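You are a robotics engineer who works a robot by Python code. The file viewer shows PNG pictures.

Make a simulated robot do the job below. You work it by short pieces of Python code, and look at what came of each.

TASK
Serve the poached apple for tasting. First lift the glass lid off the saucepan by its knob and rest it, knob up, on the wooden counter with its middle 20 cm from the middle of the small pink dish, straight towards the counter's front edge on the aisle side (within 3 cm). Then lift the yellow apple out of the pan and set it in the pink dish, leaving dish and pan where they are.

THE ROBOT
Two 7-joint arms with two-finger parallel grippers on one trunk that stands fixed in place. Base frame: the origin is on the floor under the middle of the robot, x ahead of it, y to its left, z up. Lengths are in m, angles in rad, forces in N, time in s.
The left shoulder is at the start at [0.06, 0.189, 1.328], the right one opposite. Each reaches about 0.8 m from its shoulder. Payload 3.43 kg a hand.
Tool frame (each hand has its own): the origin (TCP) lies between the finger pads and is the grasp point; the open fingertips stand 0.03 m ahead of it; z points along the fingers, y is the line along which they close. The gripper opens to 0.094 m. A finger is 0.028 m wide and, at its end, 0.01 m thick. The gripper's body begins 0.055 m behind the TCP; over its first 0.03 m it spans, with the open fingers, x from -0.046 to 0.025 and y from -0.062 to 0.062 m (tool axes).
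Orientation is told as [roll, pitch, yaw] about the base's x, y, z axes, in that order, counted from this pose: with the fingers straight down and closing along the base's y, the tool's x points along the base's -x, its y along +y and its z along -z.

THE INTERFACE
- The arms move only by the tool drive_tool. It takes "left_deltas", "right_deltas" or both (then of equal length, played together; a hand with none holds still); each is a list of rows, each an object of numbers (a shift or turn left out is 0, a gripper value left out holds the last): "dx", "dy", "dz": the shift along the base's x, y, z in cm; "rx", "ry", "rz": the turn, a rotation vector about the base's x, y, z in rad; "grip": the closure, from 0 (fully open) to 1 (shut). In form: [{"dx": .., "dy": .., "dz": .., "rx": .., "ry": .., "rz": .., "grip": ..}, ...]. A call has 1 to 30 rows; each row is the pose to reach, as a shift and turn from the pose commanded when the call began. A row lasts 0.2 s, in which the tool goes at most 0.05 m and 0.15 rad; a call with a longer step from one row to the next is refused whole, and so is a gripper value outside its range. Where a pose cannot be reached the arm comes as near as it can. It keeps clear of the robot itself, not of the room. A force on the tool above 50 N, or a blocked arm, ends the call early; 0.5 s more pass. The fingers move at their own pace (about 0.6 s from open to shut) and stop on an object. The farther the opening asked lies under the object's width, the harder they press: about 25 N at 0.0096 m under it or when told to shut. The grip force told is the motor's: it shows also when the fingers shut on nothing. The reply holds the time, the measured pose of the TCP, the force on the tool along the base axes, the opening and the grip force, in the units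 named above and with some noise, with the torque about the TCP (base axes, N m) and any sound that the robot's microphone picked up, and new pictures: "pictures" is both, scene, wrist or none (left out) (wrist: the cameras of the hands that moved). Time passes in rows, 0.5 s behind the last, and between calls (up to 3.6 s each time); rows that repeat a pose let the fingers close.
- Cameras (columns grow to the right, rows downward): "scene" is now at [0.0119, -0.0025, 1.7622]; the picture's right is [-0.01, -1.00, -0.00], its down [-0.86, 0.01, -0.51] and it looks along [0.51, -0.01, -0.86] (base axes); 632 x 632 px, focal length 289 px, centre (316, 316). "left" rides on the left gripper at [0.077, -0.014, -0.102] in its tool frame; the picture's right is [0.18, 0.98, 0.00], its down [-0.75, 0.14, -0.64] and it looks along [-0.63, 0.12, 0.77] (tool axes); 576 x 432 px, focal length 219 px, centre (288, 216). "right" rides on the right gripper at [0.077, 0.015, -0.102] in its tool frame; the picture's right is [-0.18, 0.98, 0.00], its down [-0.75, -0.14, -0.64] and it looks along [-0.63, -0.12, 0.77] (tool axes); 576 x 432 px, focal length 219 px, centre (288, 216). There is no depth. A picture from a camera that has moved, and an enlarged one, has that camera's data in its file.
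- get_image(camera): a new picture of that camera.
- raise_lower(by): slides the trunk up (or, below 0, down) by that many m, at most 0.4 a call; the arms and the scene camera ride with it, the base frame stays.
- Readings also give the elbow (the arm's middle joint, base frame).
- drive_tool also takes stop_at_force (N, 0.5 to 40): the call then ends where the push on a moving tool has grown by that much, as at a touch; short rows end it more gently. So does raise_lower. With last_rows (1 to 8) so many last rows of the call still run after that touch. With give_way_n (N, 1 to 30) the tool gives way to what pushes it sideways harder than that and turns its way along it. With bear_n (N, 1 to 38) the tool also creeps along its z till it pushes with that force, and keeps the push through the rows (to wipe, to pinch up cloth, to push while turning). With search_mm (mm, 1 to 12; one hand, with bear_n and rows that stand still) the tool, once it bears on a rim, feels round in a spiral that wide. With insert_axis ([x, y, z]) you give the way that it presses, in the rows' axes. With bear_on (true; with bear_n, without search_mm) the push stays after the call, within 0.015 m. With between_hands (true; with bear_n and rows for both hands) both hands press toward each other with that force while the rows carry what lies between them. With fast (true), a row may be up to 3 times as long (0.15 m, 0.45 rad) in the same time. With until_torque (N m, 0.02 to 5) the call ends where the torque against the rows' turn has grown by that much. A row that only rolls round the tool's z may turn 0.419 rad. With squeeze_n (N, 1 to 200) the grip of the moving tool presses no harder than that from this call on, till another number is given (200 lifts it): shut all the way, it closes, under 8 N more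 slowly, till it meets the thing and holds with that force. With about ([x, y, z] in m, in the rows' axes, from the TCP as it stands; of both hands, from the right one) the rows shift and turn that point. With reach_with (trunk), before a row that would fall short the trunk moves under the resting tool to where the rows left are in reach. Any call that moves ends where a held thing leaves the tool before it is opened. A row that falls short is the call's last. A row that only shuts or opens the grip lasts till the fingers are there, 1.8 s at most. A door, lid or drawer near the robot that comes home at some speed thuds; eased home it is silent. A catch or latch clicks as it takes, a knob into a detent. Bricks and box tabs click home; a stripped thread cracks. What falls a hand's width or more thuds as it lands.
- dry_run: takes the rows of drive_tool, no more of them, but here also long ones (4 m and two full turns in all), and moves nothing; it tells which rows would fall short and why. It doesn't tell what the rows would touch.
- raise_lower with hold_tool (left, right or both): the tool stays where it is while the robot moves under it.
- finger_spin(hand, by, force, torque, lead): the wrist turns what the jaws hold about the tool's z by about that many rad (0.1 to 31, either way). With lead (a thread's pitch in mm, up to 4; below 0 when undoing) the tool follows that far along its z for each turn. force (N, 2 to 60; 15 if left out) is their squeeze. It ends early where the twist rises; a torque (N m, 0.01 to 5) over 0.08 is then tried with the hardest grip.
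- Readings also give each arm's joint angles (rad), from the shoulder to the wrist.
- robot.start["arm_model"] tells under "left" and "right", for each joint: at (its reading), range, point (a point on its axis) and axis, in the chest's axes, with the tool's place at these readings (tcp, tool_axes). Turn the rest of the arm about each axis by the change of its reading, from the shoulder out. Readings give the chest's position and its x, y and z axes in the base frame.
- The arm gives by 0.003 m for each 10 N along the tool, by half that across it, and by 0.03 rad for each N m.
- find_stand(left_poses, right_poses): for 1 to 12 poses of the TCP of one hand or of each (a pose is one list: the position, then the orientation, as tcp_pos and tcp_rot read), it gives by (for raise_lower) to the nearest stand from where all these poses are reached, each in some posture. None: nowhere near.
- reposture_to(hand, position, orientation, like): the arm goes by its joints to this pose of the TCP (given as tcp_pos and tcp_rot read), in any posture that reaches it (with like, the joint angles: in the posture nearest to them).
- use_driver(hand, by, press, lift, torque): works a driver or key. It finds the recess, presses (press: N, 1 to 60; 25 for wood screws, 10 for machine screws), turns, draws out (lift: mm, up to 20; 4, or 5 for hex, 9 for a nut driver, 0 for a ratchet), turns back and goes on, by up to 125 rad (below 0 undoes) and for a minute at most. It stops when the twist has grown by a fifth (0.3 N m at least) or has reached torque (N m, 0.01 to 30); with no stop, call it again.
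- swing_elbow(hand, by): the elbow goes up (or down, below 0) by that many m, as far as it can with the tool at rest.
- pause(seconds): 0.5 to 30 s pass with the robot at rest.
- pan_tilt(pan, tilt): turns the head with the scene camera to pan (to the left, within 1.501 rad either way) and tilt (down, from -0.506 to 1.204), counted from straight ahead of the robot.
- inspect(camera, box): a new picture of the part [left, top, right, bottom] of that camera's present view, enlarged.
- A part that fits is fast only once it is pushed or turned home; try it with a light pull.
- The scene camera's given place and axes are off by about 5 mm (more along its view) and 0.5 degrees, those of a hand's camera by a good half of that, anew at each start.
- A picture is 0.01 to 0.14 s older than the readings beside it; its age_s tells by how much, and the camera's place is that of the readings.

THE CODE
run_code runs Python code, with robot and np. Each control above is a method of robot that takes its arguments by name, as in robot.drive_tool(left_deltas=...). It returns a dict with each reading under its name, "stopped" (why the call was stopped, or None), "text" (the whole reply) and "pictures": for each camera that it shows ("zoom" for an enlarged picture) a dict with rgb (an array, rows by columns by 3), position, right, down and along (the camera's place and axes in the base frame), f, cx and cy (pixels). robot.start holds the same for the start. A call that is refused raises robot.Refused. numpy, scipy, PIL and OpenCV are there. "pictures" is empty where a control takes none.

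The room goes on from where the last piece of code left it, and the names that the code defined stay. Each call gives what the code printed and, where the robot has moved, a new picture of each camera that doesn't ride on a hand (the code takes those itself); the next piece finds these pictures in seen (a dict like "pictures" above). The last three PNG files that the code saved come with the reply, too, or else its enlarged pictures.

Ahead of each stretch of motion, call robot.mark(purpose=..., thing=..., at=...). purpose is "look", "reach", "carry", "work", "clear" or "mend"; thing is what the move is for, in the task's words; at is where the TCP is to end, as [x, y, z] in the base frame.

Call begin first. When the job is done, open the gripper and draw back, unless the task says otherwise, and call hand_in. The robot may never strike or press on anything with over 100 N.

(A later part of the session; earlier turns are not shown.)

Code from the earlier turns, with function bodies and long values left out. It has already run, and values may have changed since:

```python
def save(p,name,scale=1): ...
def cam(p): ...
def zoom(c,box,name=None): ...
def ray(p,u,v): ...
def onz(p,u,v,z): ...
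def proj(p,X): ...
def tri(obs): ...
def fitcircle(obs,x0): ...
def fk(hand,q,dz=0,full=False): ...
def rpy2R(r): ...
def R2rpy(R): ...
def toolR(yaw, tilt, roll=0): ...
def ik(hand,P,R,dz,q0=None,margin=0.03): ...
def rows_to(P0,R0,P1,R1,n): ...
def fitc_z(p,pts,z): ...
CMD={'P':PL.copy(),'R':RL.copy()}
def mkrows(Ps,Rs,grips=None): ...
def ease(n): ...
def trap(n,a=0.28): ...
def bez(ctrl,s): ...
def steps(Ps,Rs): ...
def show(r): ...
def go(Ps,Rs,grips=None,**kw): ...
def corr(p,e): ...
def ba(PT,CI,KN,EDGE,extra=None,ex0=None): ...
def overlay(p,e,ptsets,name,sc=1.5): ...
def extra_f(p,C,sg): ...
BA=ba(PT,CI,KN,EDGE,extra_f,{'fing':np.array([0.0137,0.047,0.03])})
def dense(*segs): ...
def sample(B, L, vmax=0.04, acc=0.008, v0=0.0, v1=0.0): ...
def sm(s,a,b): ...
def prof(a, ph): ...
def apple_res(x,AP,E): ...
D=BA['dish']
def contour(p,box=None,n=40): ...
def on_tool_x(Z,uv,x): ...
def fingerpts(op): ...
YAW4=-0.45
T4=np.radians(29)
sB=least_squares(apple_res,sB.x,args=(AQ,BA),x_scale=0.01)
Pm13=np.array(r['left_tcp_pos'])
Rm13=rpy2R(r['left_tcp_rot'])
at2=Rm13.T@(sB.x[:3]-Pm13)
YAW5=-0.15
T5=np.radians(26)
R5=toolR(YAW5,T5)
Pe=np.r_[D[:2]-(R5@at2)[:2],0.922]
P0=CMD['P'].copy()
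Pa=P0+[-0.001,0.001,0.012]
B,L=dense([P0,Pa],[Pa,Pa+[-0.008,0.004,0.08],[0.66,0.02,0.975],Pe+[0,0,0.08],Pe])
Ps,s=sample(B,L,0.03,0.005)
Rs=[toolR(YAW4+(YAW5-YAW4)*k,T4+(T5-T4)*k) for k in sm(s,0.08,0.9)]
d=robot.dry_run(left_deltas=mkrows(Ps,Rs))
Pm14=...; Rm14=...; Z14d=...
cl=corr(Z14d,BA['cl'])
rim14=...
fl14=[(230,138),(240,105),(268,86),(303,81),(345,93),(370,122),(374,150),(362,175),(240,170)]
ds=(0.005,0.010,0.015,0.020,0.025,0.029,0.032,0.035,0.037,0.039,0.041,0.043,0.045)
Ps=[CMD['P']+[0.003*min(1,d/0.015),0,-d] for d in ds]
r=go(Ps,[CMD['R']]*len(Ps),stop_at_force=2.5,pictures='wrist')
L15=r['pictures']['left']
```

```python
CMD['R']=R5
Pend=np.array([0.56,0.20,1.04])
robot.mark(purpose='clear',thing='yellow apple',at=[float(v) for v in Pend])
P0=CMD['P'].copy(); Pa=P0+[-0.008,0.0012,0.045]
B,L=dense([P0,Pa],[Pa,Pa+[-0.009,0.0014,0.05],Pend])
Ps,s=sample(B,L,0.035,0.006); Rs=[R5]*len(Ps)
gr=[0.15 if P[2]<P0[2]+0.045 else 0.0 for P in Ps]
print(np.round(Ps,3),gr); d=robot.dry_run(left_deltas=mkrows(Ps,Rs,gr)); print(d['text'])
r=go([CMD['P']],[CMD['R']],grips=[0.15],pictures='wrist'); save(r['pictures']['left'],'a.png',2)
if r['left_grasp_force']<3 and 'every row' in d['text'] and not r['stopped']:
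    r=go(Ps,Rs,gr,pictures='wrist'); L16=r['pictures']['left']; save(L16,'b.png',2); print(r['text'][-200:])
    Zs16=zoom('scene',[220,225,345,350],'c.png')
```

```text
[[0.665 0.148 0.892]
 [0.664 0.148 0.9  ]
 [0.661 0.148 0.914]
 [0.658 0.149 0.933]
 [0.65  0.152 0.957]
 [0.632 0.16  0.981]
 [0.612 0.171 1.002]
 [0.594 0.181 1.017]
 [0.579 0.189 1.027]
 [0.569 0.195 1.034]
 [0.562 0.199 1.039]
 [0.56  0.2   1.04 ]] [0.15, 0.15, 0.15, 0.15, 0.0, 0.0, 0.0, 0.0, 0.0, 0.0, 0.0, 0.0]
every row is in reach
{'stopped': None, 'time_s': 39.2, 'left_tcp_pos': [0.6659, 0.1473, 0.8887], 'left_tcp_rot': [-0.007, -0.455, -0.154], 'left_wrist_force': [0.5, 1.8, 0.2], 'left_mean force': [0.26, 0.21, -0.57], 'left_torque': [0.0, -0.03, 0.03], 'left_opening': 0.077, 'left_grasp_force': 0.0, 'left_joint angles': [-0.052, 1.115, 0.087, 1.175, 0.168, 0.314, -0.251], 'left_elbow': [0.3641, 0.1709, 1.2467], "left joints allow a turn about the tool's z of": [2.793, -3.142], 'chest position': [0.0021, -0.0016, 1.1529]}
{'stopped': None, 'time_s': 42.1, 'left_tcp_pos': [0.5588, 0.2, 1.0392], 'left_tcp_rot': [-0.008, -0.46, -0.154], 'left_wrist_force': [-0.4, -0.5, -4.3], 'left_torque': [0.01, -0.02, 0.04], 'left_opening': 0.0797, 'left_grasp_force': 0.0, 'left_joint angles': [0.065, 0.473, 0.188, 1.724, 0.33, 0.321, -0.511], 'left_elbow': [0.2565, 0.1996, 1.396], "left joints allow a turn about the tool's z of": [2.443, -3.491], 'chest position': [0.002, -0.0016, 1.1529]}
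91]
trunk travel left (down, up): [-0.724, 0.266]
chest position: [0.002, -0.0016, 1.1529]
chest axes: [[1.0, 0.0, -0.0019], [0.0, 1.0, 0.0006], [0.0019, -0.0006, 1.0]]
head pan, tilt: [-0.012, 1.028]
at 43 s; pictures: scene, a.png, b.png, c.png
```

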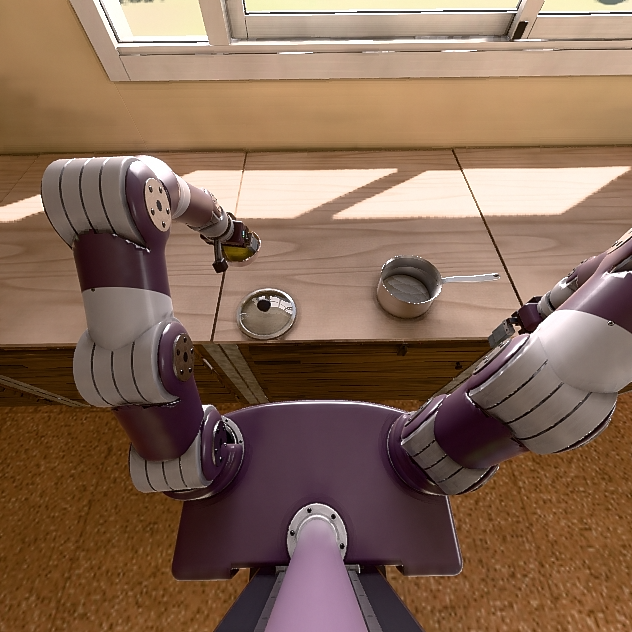

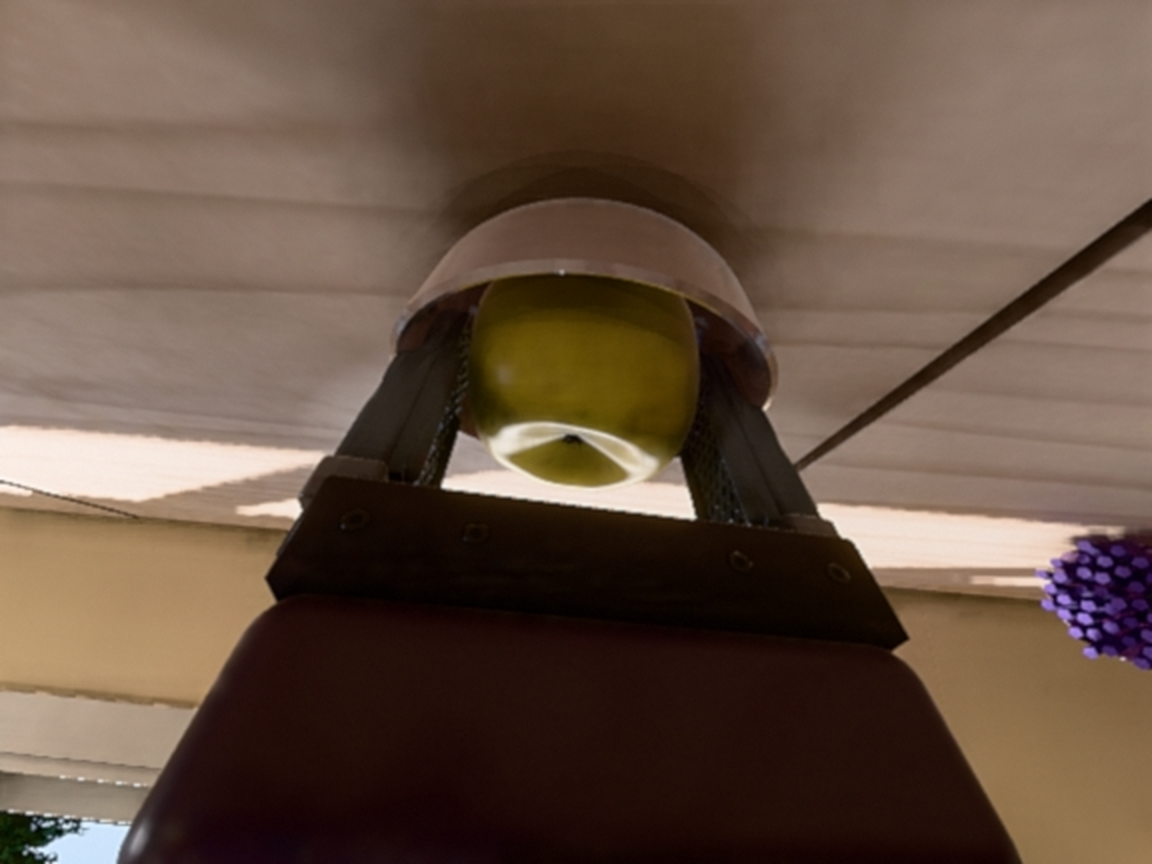

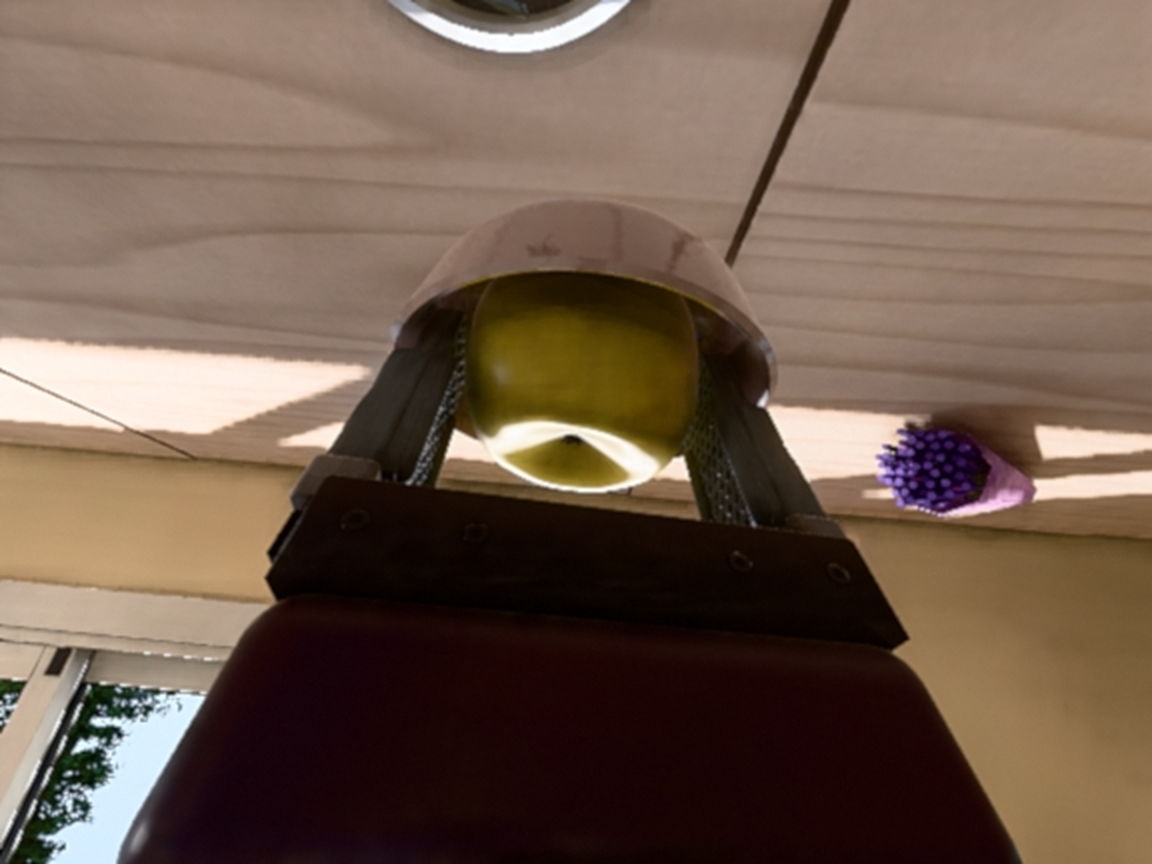

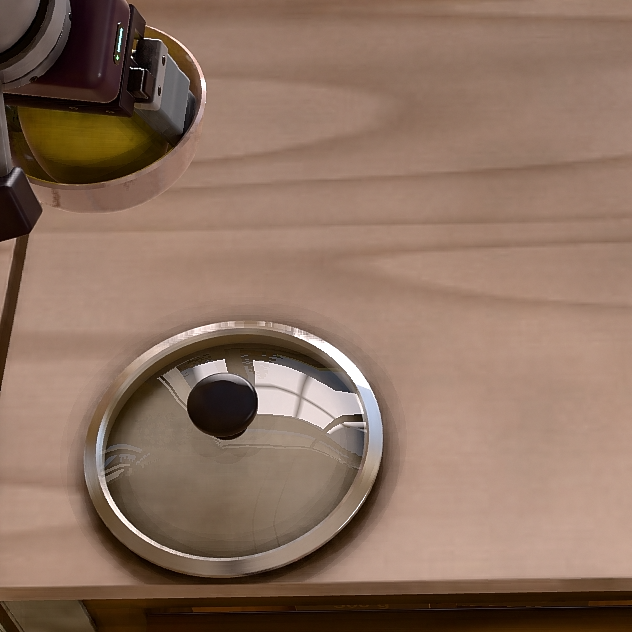

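```python
Pb=np.array([0.6668,0.145,0.896])
robot.mark(purpose='mend',thing='small pink dish',at=[0.6668,0.145,0.889])
B,L=dense([CMD['P'],Pb+[-0.01,0.0,0.08],Pb])
Ps,s=sample(B,L,0.03,0.005); Rs=[R5]*len(Ps)
r=go(Ps,Rs)
if not r['stopped']:
    ds=(0.002,0.004,0.006,0.008,0.010,0.012,0.014,0.016)
    r=go([CMD['P']+[0,0,-d] for d in ds],[R5]*len(ds),stop_at_force=3.5,pictures='wrist')
    CMD['R']=R5
L17=robot.get_image(camera='left')['pictures']['left']; save(L17,'a.png',2)
Z17=zoom('left',[170,80,410,260],'b.png')
Zs17=zoom('scene',[235,222,305,292],'c.png')
```

```text
{'stopped': None, 'time_s': 46.7, 'left_tcp_pos': [0.6646, 0.1431, 0.8952], 'left_tcp_rot': [-0.006, -0.459, -0.154], 'left_wrist_force': [-0.3, 0.1, -4.0], 'left_torque': [-0.01, 0.01, 0.0], 'left_opening': 0.0801, 'left_grasp_force': 0.0, 'left_joint angles': [-0.058, 1.086, 0.119, 1.164, 0.152, 0.318, -0.232], 'left_elbow': [0.3612, 0.1738, 1.2503], "left joints allow a turn about the tool's z of": [2.793, -3.142], 'chest position': [0.0026, -0.0017, 1.1529]}
{'stopped': "stopped in row 6 (left hand): the force on the tool changed by as much as was asked; the commanded pose now lies on the row's line, as far along as the tool got", 'time_s': 48.8, 'left_tcp_pos': [0.6659, 0.1441, 0.8901], 'left_tcp_rot': [-0.006, -0.455, -0.155], 'left_wrist_force': [0.4, 0.7, 0.0], 'left_torque': [-0.01, 0.08, 0.01], 'left_opening': 0.0801, 'left_grasp_force': 0.0, 'left_joint angles': [-0.056, 1.101, 0.12, 1.152, 0.159, 0.318, -0.239], 'left_elbow': [0.362, 0.1734, 1.2448], "left joints allow a turn about the tool's z of": [2.793, -3.142], 'chest position': [0.002, -0.002, 1.1528]}
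time_s: 48.8
left_tcp_pos: [0.6659, 0.1441, 0.8901]
left_tcp_rot: [-0.006, -0.455, -0.155]
left_wrist_force: [0.4, 0.7, 0.0]
left_torque: [-0.01, 0.08, 0.01]
left_opening: 0.0801
left_grasp_force: 0.0
left_joint angles: [-0.056, 1.101, 0.12, 1.152, 0.159, 0.318, -0.239]
left_elbow: [0.362, 0.1734, 1.2448]
right_tcp_pos: [0.2905, -0.4632, 1.0128]
right_tcp_rot: [0.001, 0.001, -0.002]
right_wrist_force: [0.5, 0.2, 0.0]
right_torque: [0.0, 0.0, -0.01]
right_opening: 0.094
right_grasp_force: 0.0
right_joint angles: [0.876, 0.278, 0.356, 1.854, 0.0, 0.654, -0.876]
right_elbow: [0.168, -0.3137, 1.4137]
left joints allow a turn about the tool's z of: [2.793, -3.142]
trunk travel left (down, up): [-0.724, 0.266]
chest position: [0.002, -0.002, 1.1528]
chest axes: [[1.0, 0.0, -0.0019], [0.0, 1.0, 0.0009], [0.0019, -0.0009, 1.0]]
head pan, tilt: [-0.012, 1.028]
stopped in row 6 (left hand): the force on the tool changed by as much as was asked; the commanded pose now lies on the row's line, as far along as the tool got
at 51 s; pictures: scene, a.png, b.png, c.png
```

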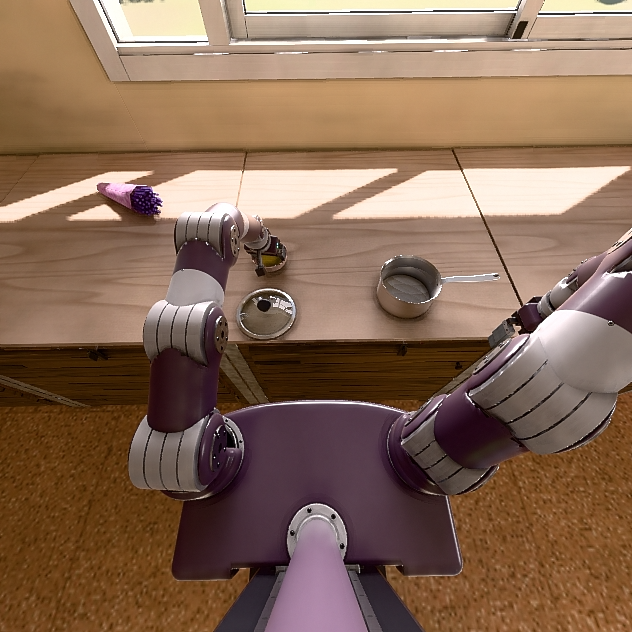

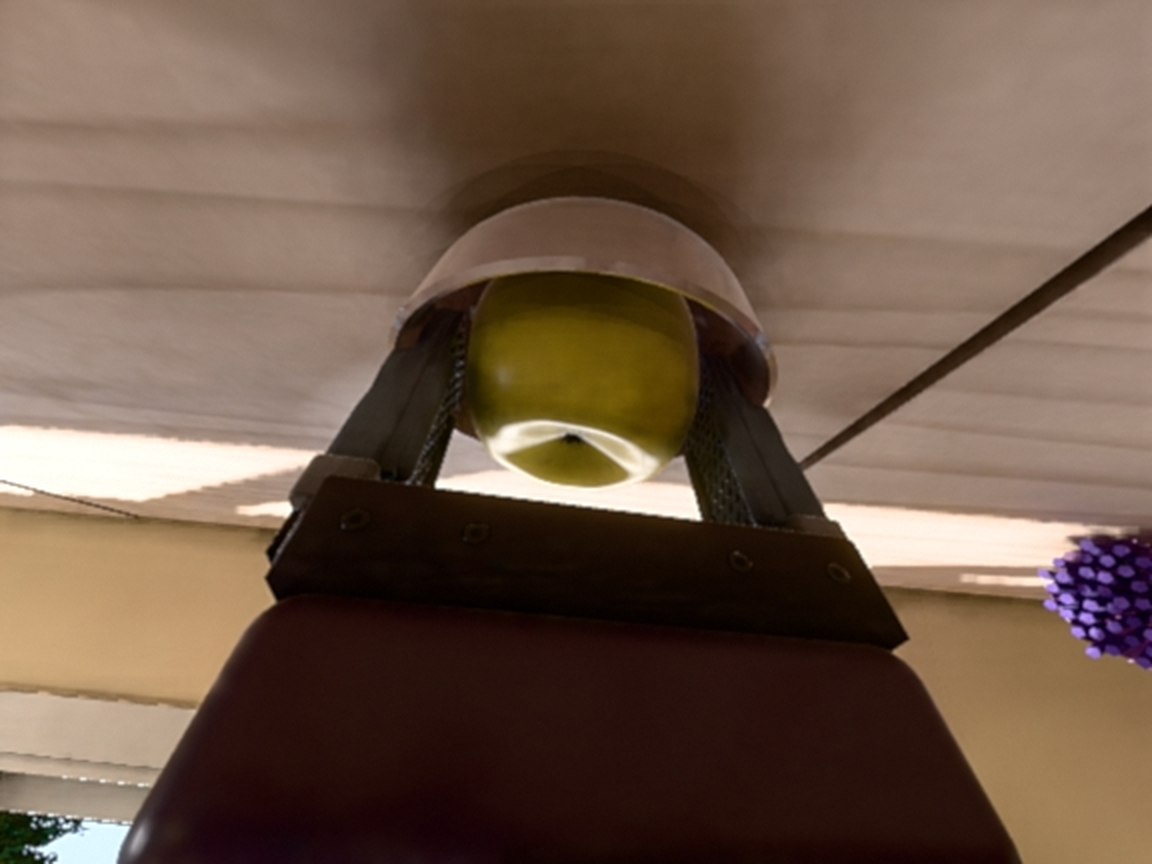

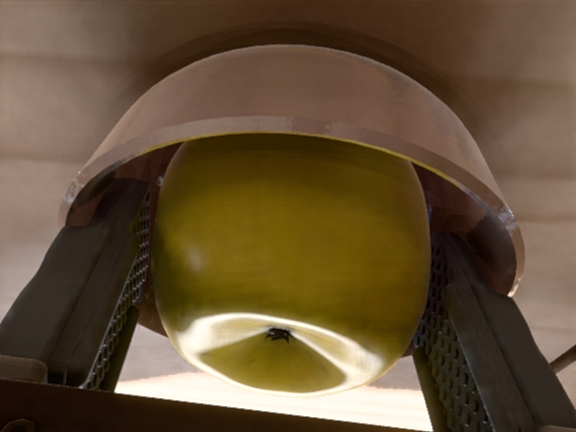

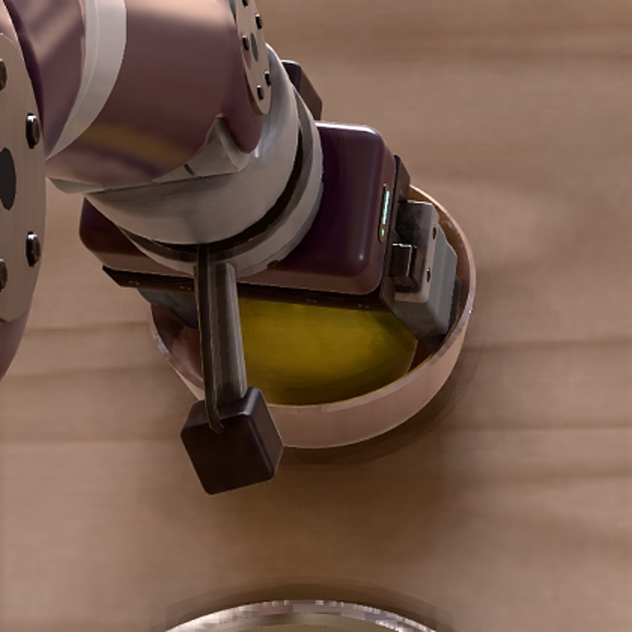

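```python
robot.mark(purpose='clear',thing='yellow apple and small pink dish',at=[0.663,0.145,0.905])
r=go([CMD['P']],[R5],grips=[0.212],squeeze_n=1,pictures='wrist')
Z18=zoom('left',[170,80,410,260],'b.png')
Zs18=zoom('scene',[235,222,305,292],'c.png')
```

```text
{'stopped': None, 'time_s': 52.4, 'left_tcp_pos': [0.6661, 0.1438, 0.8902], 'left_tcp_rot': [-0.005, -0.454, -0.153], 'left_wrist_force': [-0.7, 1.3, 1.0], 'left_mean force': [-0.01, -0.21, 0.26], 'left_torque': [0.02, 0.0, -0.01], 'left_opening': 0.0743, 'left_grasp_force': 2.6, 'left_joint angles': [-0.058, 1.103, 0.117, 1.15, 0.152, 0.321, -0.23], 'left_elbow': [0.3625, 0.171, 1.2465], "left joints allow a turn about the tool's z of": [2.793, -3.142], 'chest position': [0.0021, -0.0017, 1.1529]}
at 52 s; pictures: scene, b.png, c.png
```

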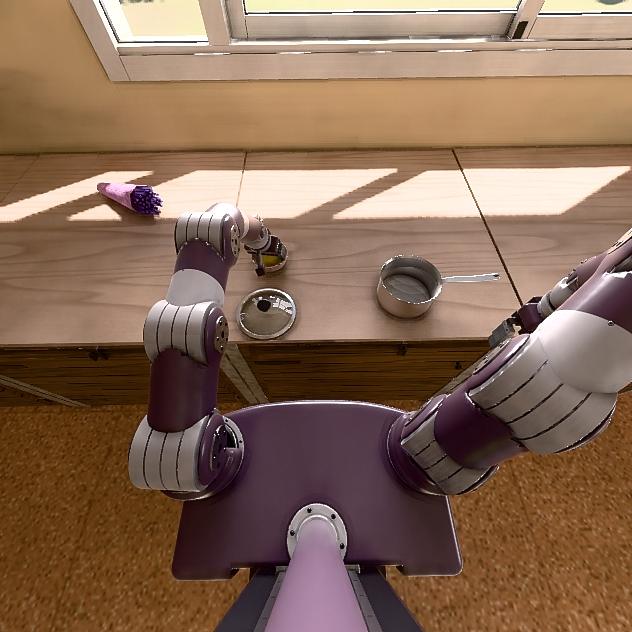

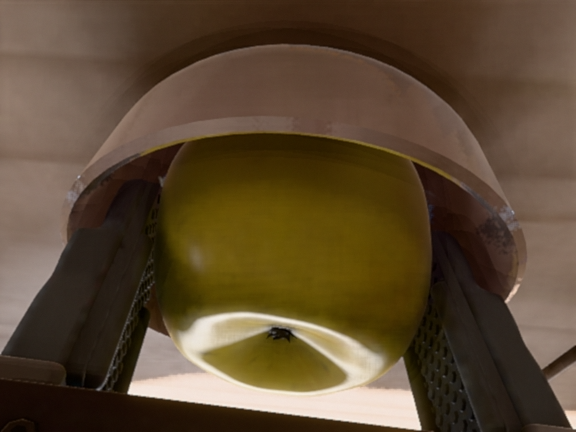

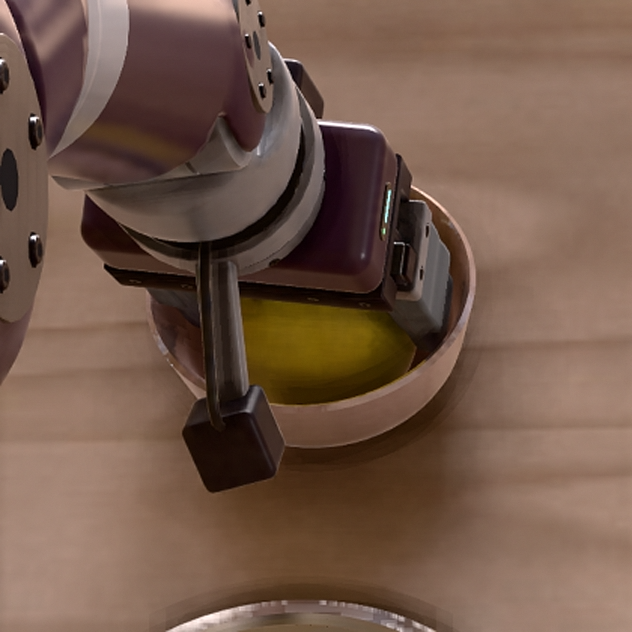

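```python
ds=(0.001,0.003,0.006,0.009,0.011)
r=go([CMD['P']+[-0.2*d,0.03*d,d] for d in ds],[R5]*len(ds),pictures='wrist'); CMD['R']=R5
Z19=zoom('left',[170,80,410,260],'b.png')
Zs19=zoom('scene',[235,222,305,292],'c.png')
```

```text
{'stopped': 'stopped in row 2 (left hand): the held thing left the tool; the commanded pose is now the measured one', 'time_s': 53.2, 'left_tcp_pos': [0.6661, 0.1439, 0.8902], 'left_tcp_rot': [-0.005, -0.454, -0.153], 'left_wrist_force': [0.0, -0.8, 0.5], 'left_torque': [0.0, 0.0, 0.04], 'left_opening': 0.0742, 'left_grasp_force': 1.7, 'left_joint angles': [-0.056, 1.101, 0.119, 1.15, 0.155, 0.321, -0.236], 'left_elbow': [0.3614, 0.1731, 1.2485], "left joints allow a turn about the tool's z of": [2.793, -3.142], 'chest position': [0.0021, -0.0019, 1.1529]}
time_s: 53.2
left_tcp_pos: [0.6661, 0.1439, 0.8902]
left_tcp_rot: [-0.005, -0.454, -0.153]
left_wrist_force: [0.0, -0.8, 0.5]
left_torque: [0.0, 0.0, 0.04]
left_opening: 0.0742
left_grasp_force: 1.7
left_joint angles: [-0.056, 1.101, 0.119, 1.15, 0.155, 0.321, -0.236]
left_elbow: [0.3614, 0.1731, 1.2485]
right_tcp_pos: [0.2904, -0.4632, 1.0128]
right_tcp_rot: [0.001, 0.001, -0.002]
right_wrist_force: [0.0, 0.5, 0.2]
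right_torque: [-0.02, -0.01, -0.02]
right_opening: 0.094
right_grasp_force: 0.0
right_joint angles: [0.876, 0.278, 0.356, 1.854, 0.0, 0.654, -0.876]
right_elbow: [0.168, -0.3137, 1.4137]
left joints allow a turn about the tool's z of: [2.793, -3.142]
trunk travel left (down, up): [-0.724, 0.266]
chest position: [0.0021, -0.0019, 1.1529]
chest axes: [[1.0, -0.0001, -0.0019], [0.0001, 1.0, 0.0009], [0.0019, -0.0009, 1.0]]
head pan, tilt: [-0.012, 1.028]
stopped in row 2 (left hand): the held thing left the tool; the commanded pose is now the measured one
at 53 s; pictures: scene, b.png, c.png
```

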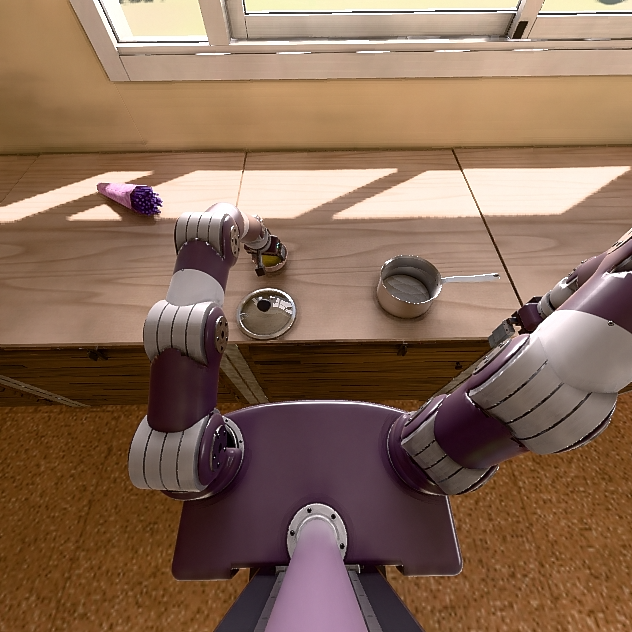

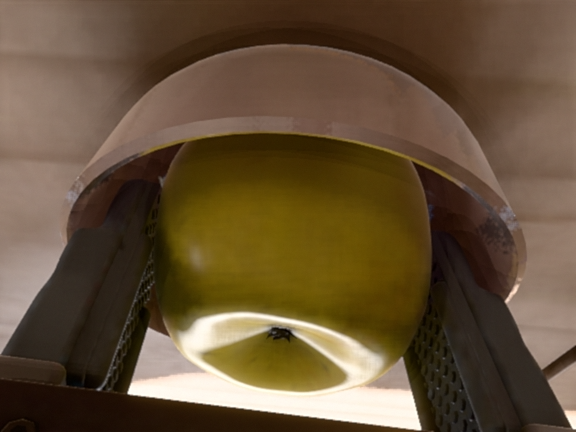

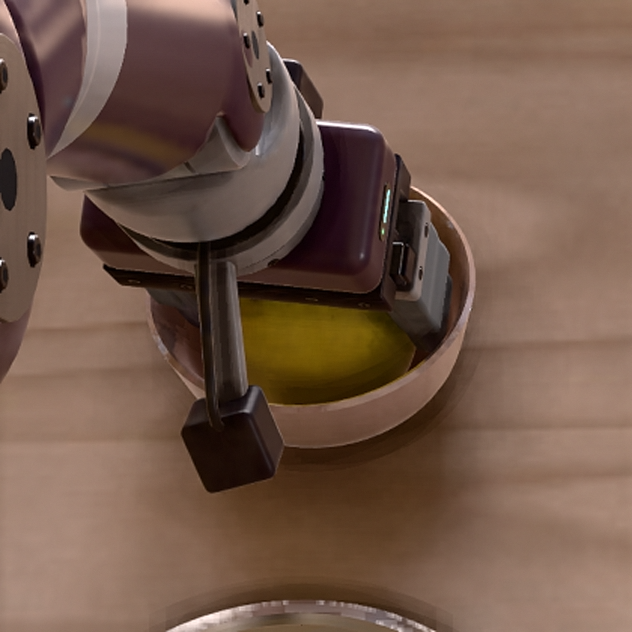

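```python
ds=(0.002,0.005,0.008,0.011)
r=go([CMD['P']+[-0.2*d,0.03*d,d] for d in ds],[R5]*len(ds),pictures='wrist'); CMD['R']=R5
Z19=zoom('left',[170,80,410,260],'b.png')
Zs19=zoom('scene',[235,222,305,292],'c.png')
```

```text
{'stopped': None, 'time_s': 54.2, 'left_tcp_pos': [0.663, 0.1441, 0.9016], 'left_tcp_rot': [-0.005, -0.455, -0.154], 'left_wrist_force': [1.3, 1.2, -0.7], 'left_torque': [-0.02, -0.04, 0.0], 'left_opening': 0.0737, 'left_grasp_force': 0.0, 'left_joint angles': [-0.056, 1.066, 0.122, 1.178, 0.152, 0.325, -0.232], 'left_elbow': [0.3613, 0.1704, 1.2555], "left joints allow a turn about the tool's z of": [2.793, -3.142], 'chest position': [0.0021, -0.0018, 1.1529]}
at 54 s; pictures: scene, b.png, c.png
```

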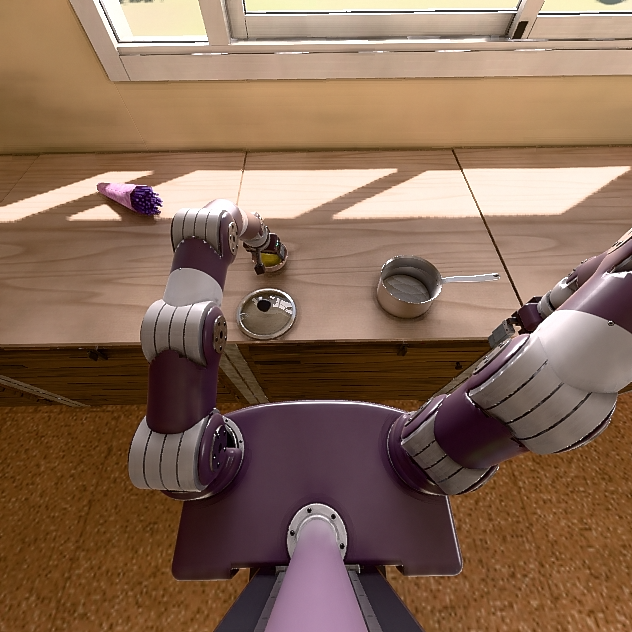

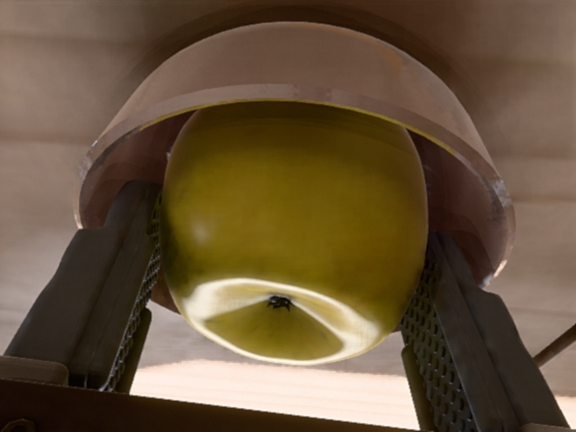

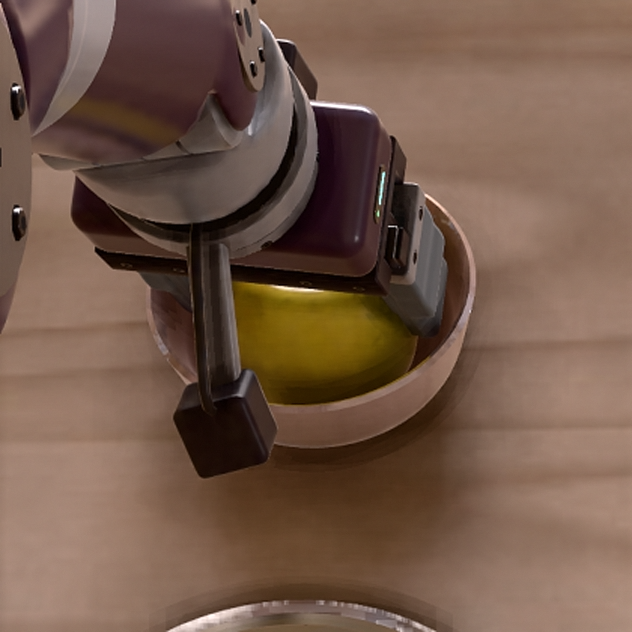

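```python
Pend=np.array([0.57,0.24,1.04])
robot.mark(purpose='clear',thing='yellow apple and small pink dish',at=[float(v) for v in Pend])
P0=CMD['P'].copy(); Pa=P0+[-0.007,0.001,0.04]
B,L=dense([P0,Pa],[Pa,Pa+[-0.009,0.0014,0.05],Pend])
Ps,s=sample(B,L,0.035,0.006); Rs=[R5]*len(Ps)
gr=[None if P[2]<0.985 else 0.0 for P in Ps]
print(np.round(Ps,3),gr); d=robot.dry_run(left_deltas=mkrows(Ps,Rs,gr)); print(d['text'])
if 'every row' in d['text']:
    r=go(Ps,Rs,gr,squeeze_n=200,pictures='wrist'); L20=r['pictures']['left']; save(L20,'a.png',2)
    Zs20=zoom('scene',[220,225,345,350],'b.png')
    Zs20p=zoom('scene',[370,220,505,355],'c.png')
```

```text
[[0.663 0.144 0.904]
 [0.662 0.145 0.913]
 [0.659 0.145 0.927]
 [0.656 0.146 0.947]
 [0.646 0.154 0.97 ]
 [0.63  0.17  0.992]
 [0.612 0.19  1.009]
 [0.597 0.208 1.021]
 [0.585 0.222 1.03 ]
 [0.577 0.232 1.036]
 [0.572 0.238 1.039]
 [0.57  0.24  1.04 ]] [None, None, None, None, None, 0.0, 0.0, 0.0, 0.0, 0.0, 0.0, 0.0]
every row is in reach
{'stopped': None, 'time_s': 57.0, 'left_tcp_pos': [0.5701, 0.2412, 1.0404], 'left_tcp_rot': [-0.005, -0.455, -0.155], 'left_wrist_force': [-0.6, -0.5, -0.9], 'left_torque': [0.01, 0.01, 0.01], 'left_opening': 0.094, 'left_grasp_force': 0.1, 'left_joint angles': [0.159, 0.501, 0.211, 1.628, 0.38, 0.391, -0.637], 'left_elbow': [0.2644, 0.2215, 1.39], "left joints allow a turn about the tool's z of": [2.443, -3.665], 'chest position': [0.0016, -0.001, 1.1518]}
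at 57 s; pictures: scene, a.png, b.png, c.png
```

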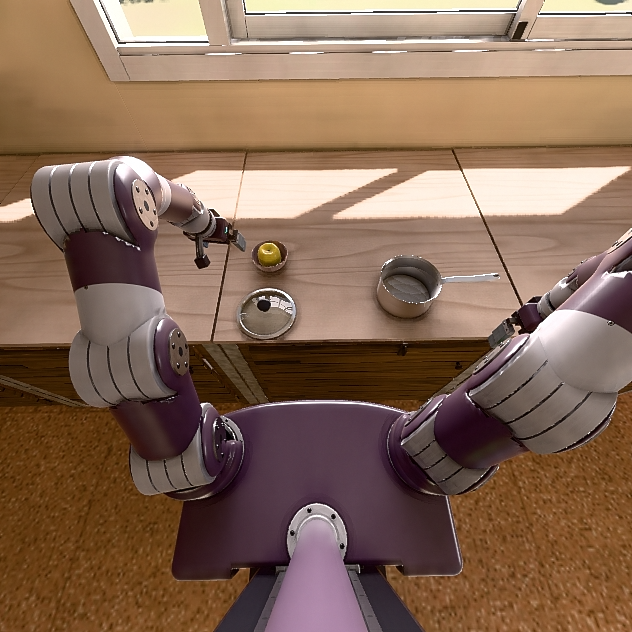

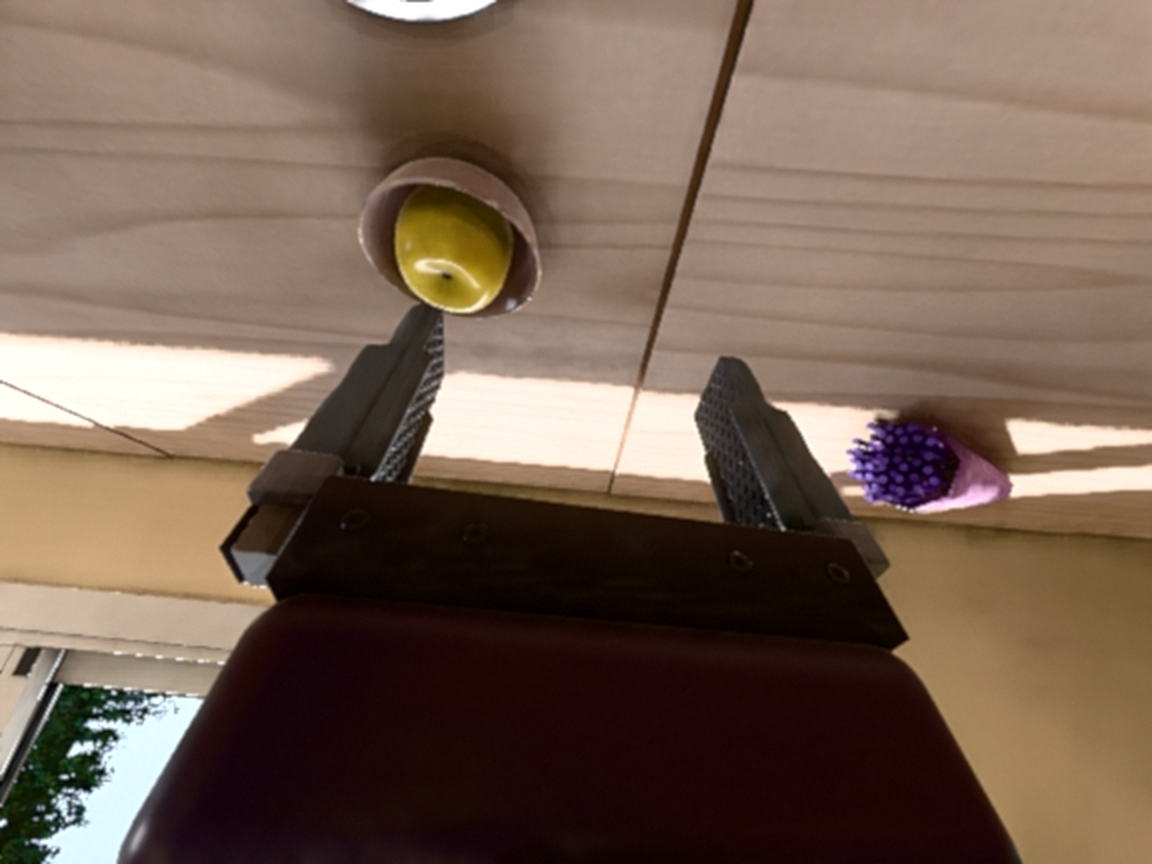

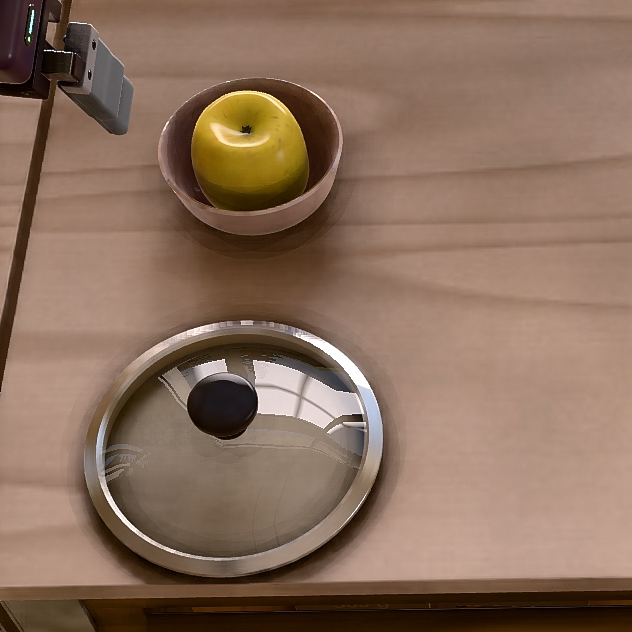

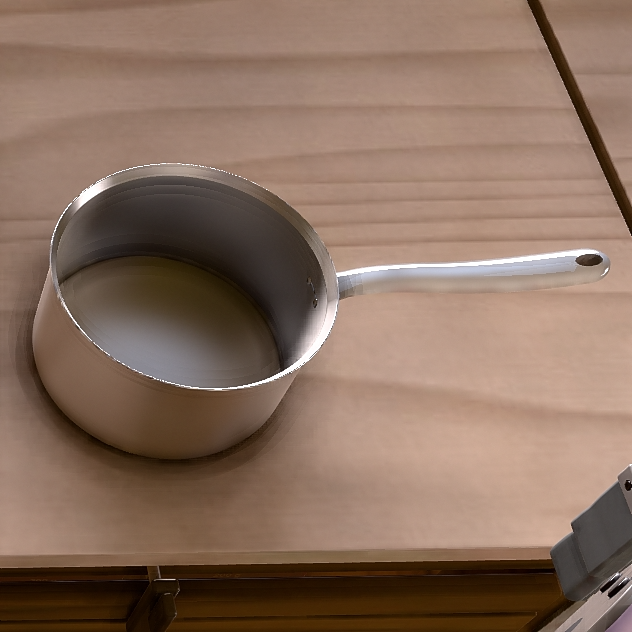

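```python
c=corr(Zs20,BA['cs'])
dn=fitc_z(c,[(158,152),(167,120),(200,90),(250,77),(300,86),(333,113),(343,148),(330,182),(295,205),(250,215),(205,209),(172,186)],0.8807)
ld=fitc_z(c,[(84,462),(100,400),(160,342),(240,320),(320,340),(370,390),(383,445),(360,510),(300,561),(220,577),(150,557),(100,510)],0.836)
print('dish now',dn,'start',D); print('lid',ld,'knob',onz(c,222,404,0.880)); print('lid - dish',ld[0][:2]-dn[0][:2])
c=corr(Zs20p,BA['cs'])
print('pan',fitc_z(c,[(50,262),(62,212),(110,175),(175,163),(250,181),(310,223),(339,290),(325,340),(285,377),(220,391),(150,378),(85,333)],0.918),'handle hole',onz(c,589,260,BA['hole'][2]),BA['hole'])
```

```text
dish now (array([0.6712, 0.143 , 0.0602]), np.float64(0.0021)) start [0.67076245 0.14385829 0.88072775 0.05967651]
lid (array([0.4718, 0.1458, 0.0904]), np.float64(0.002)) knob [0.47070511 0.14646085 0.88      ]
lid - dish [-0.1994  0.0028]
pan (array([ 0.5337, -0.2877,  0.0897]), np.float64(0.0014)) handle hole [ 0.53253679 -0.53323774  0.92474748] [ 0.53188497 -0.53290158  0.92474748]
at 57 s; pictures: none, as the robot has not moved
```

Request:
hand_in()

```text
Handed in.
```

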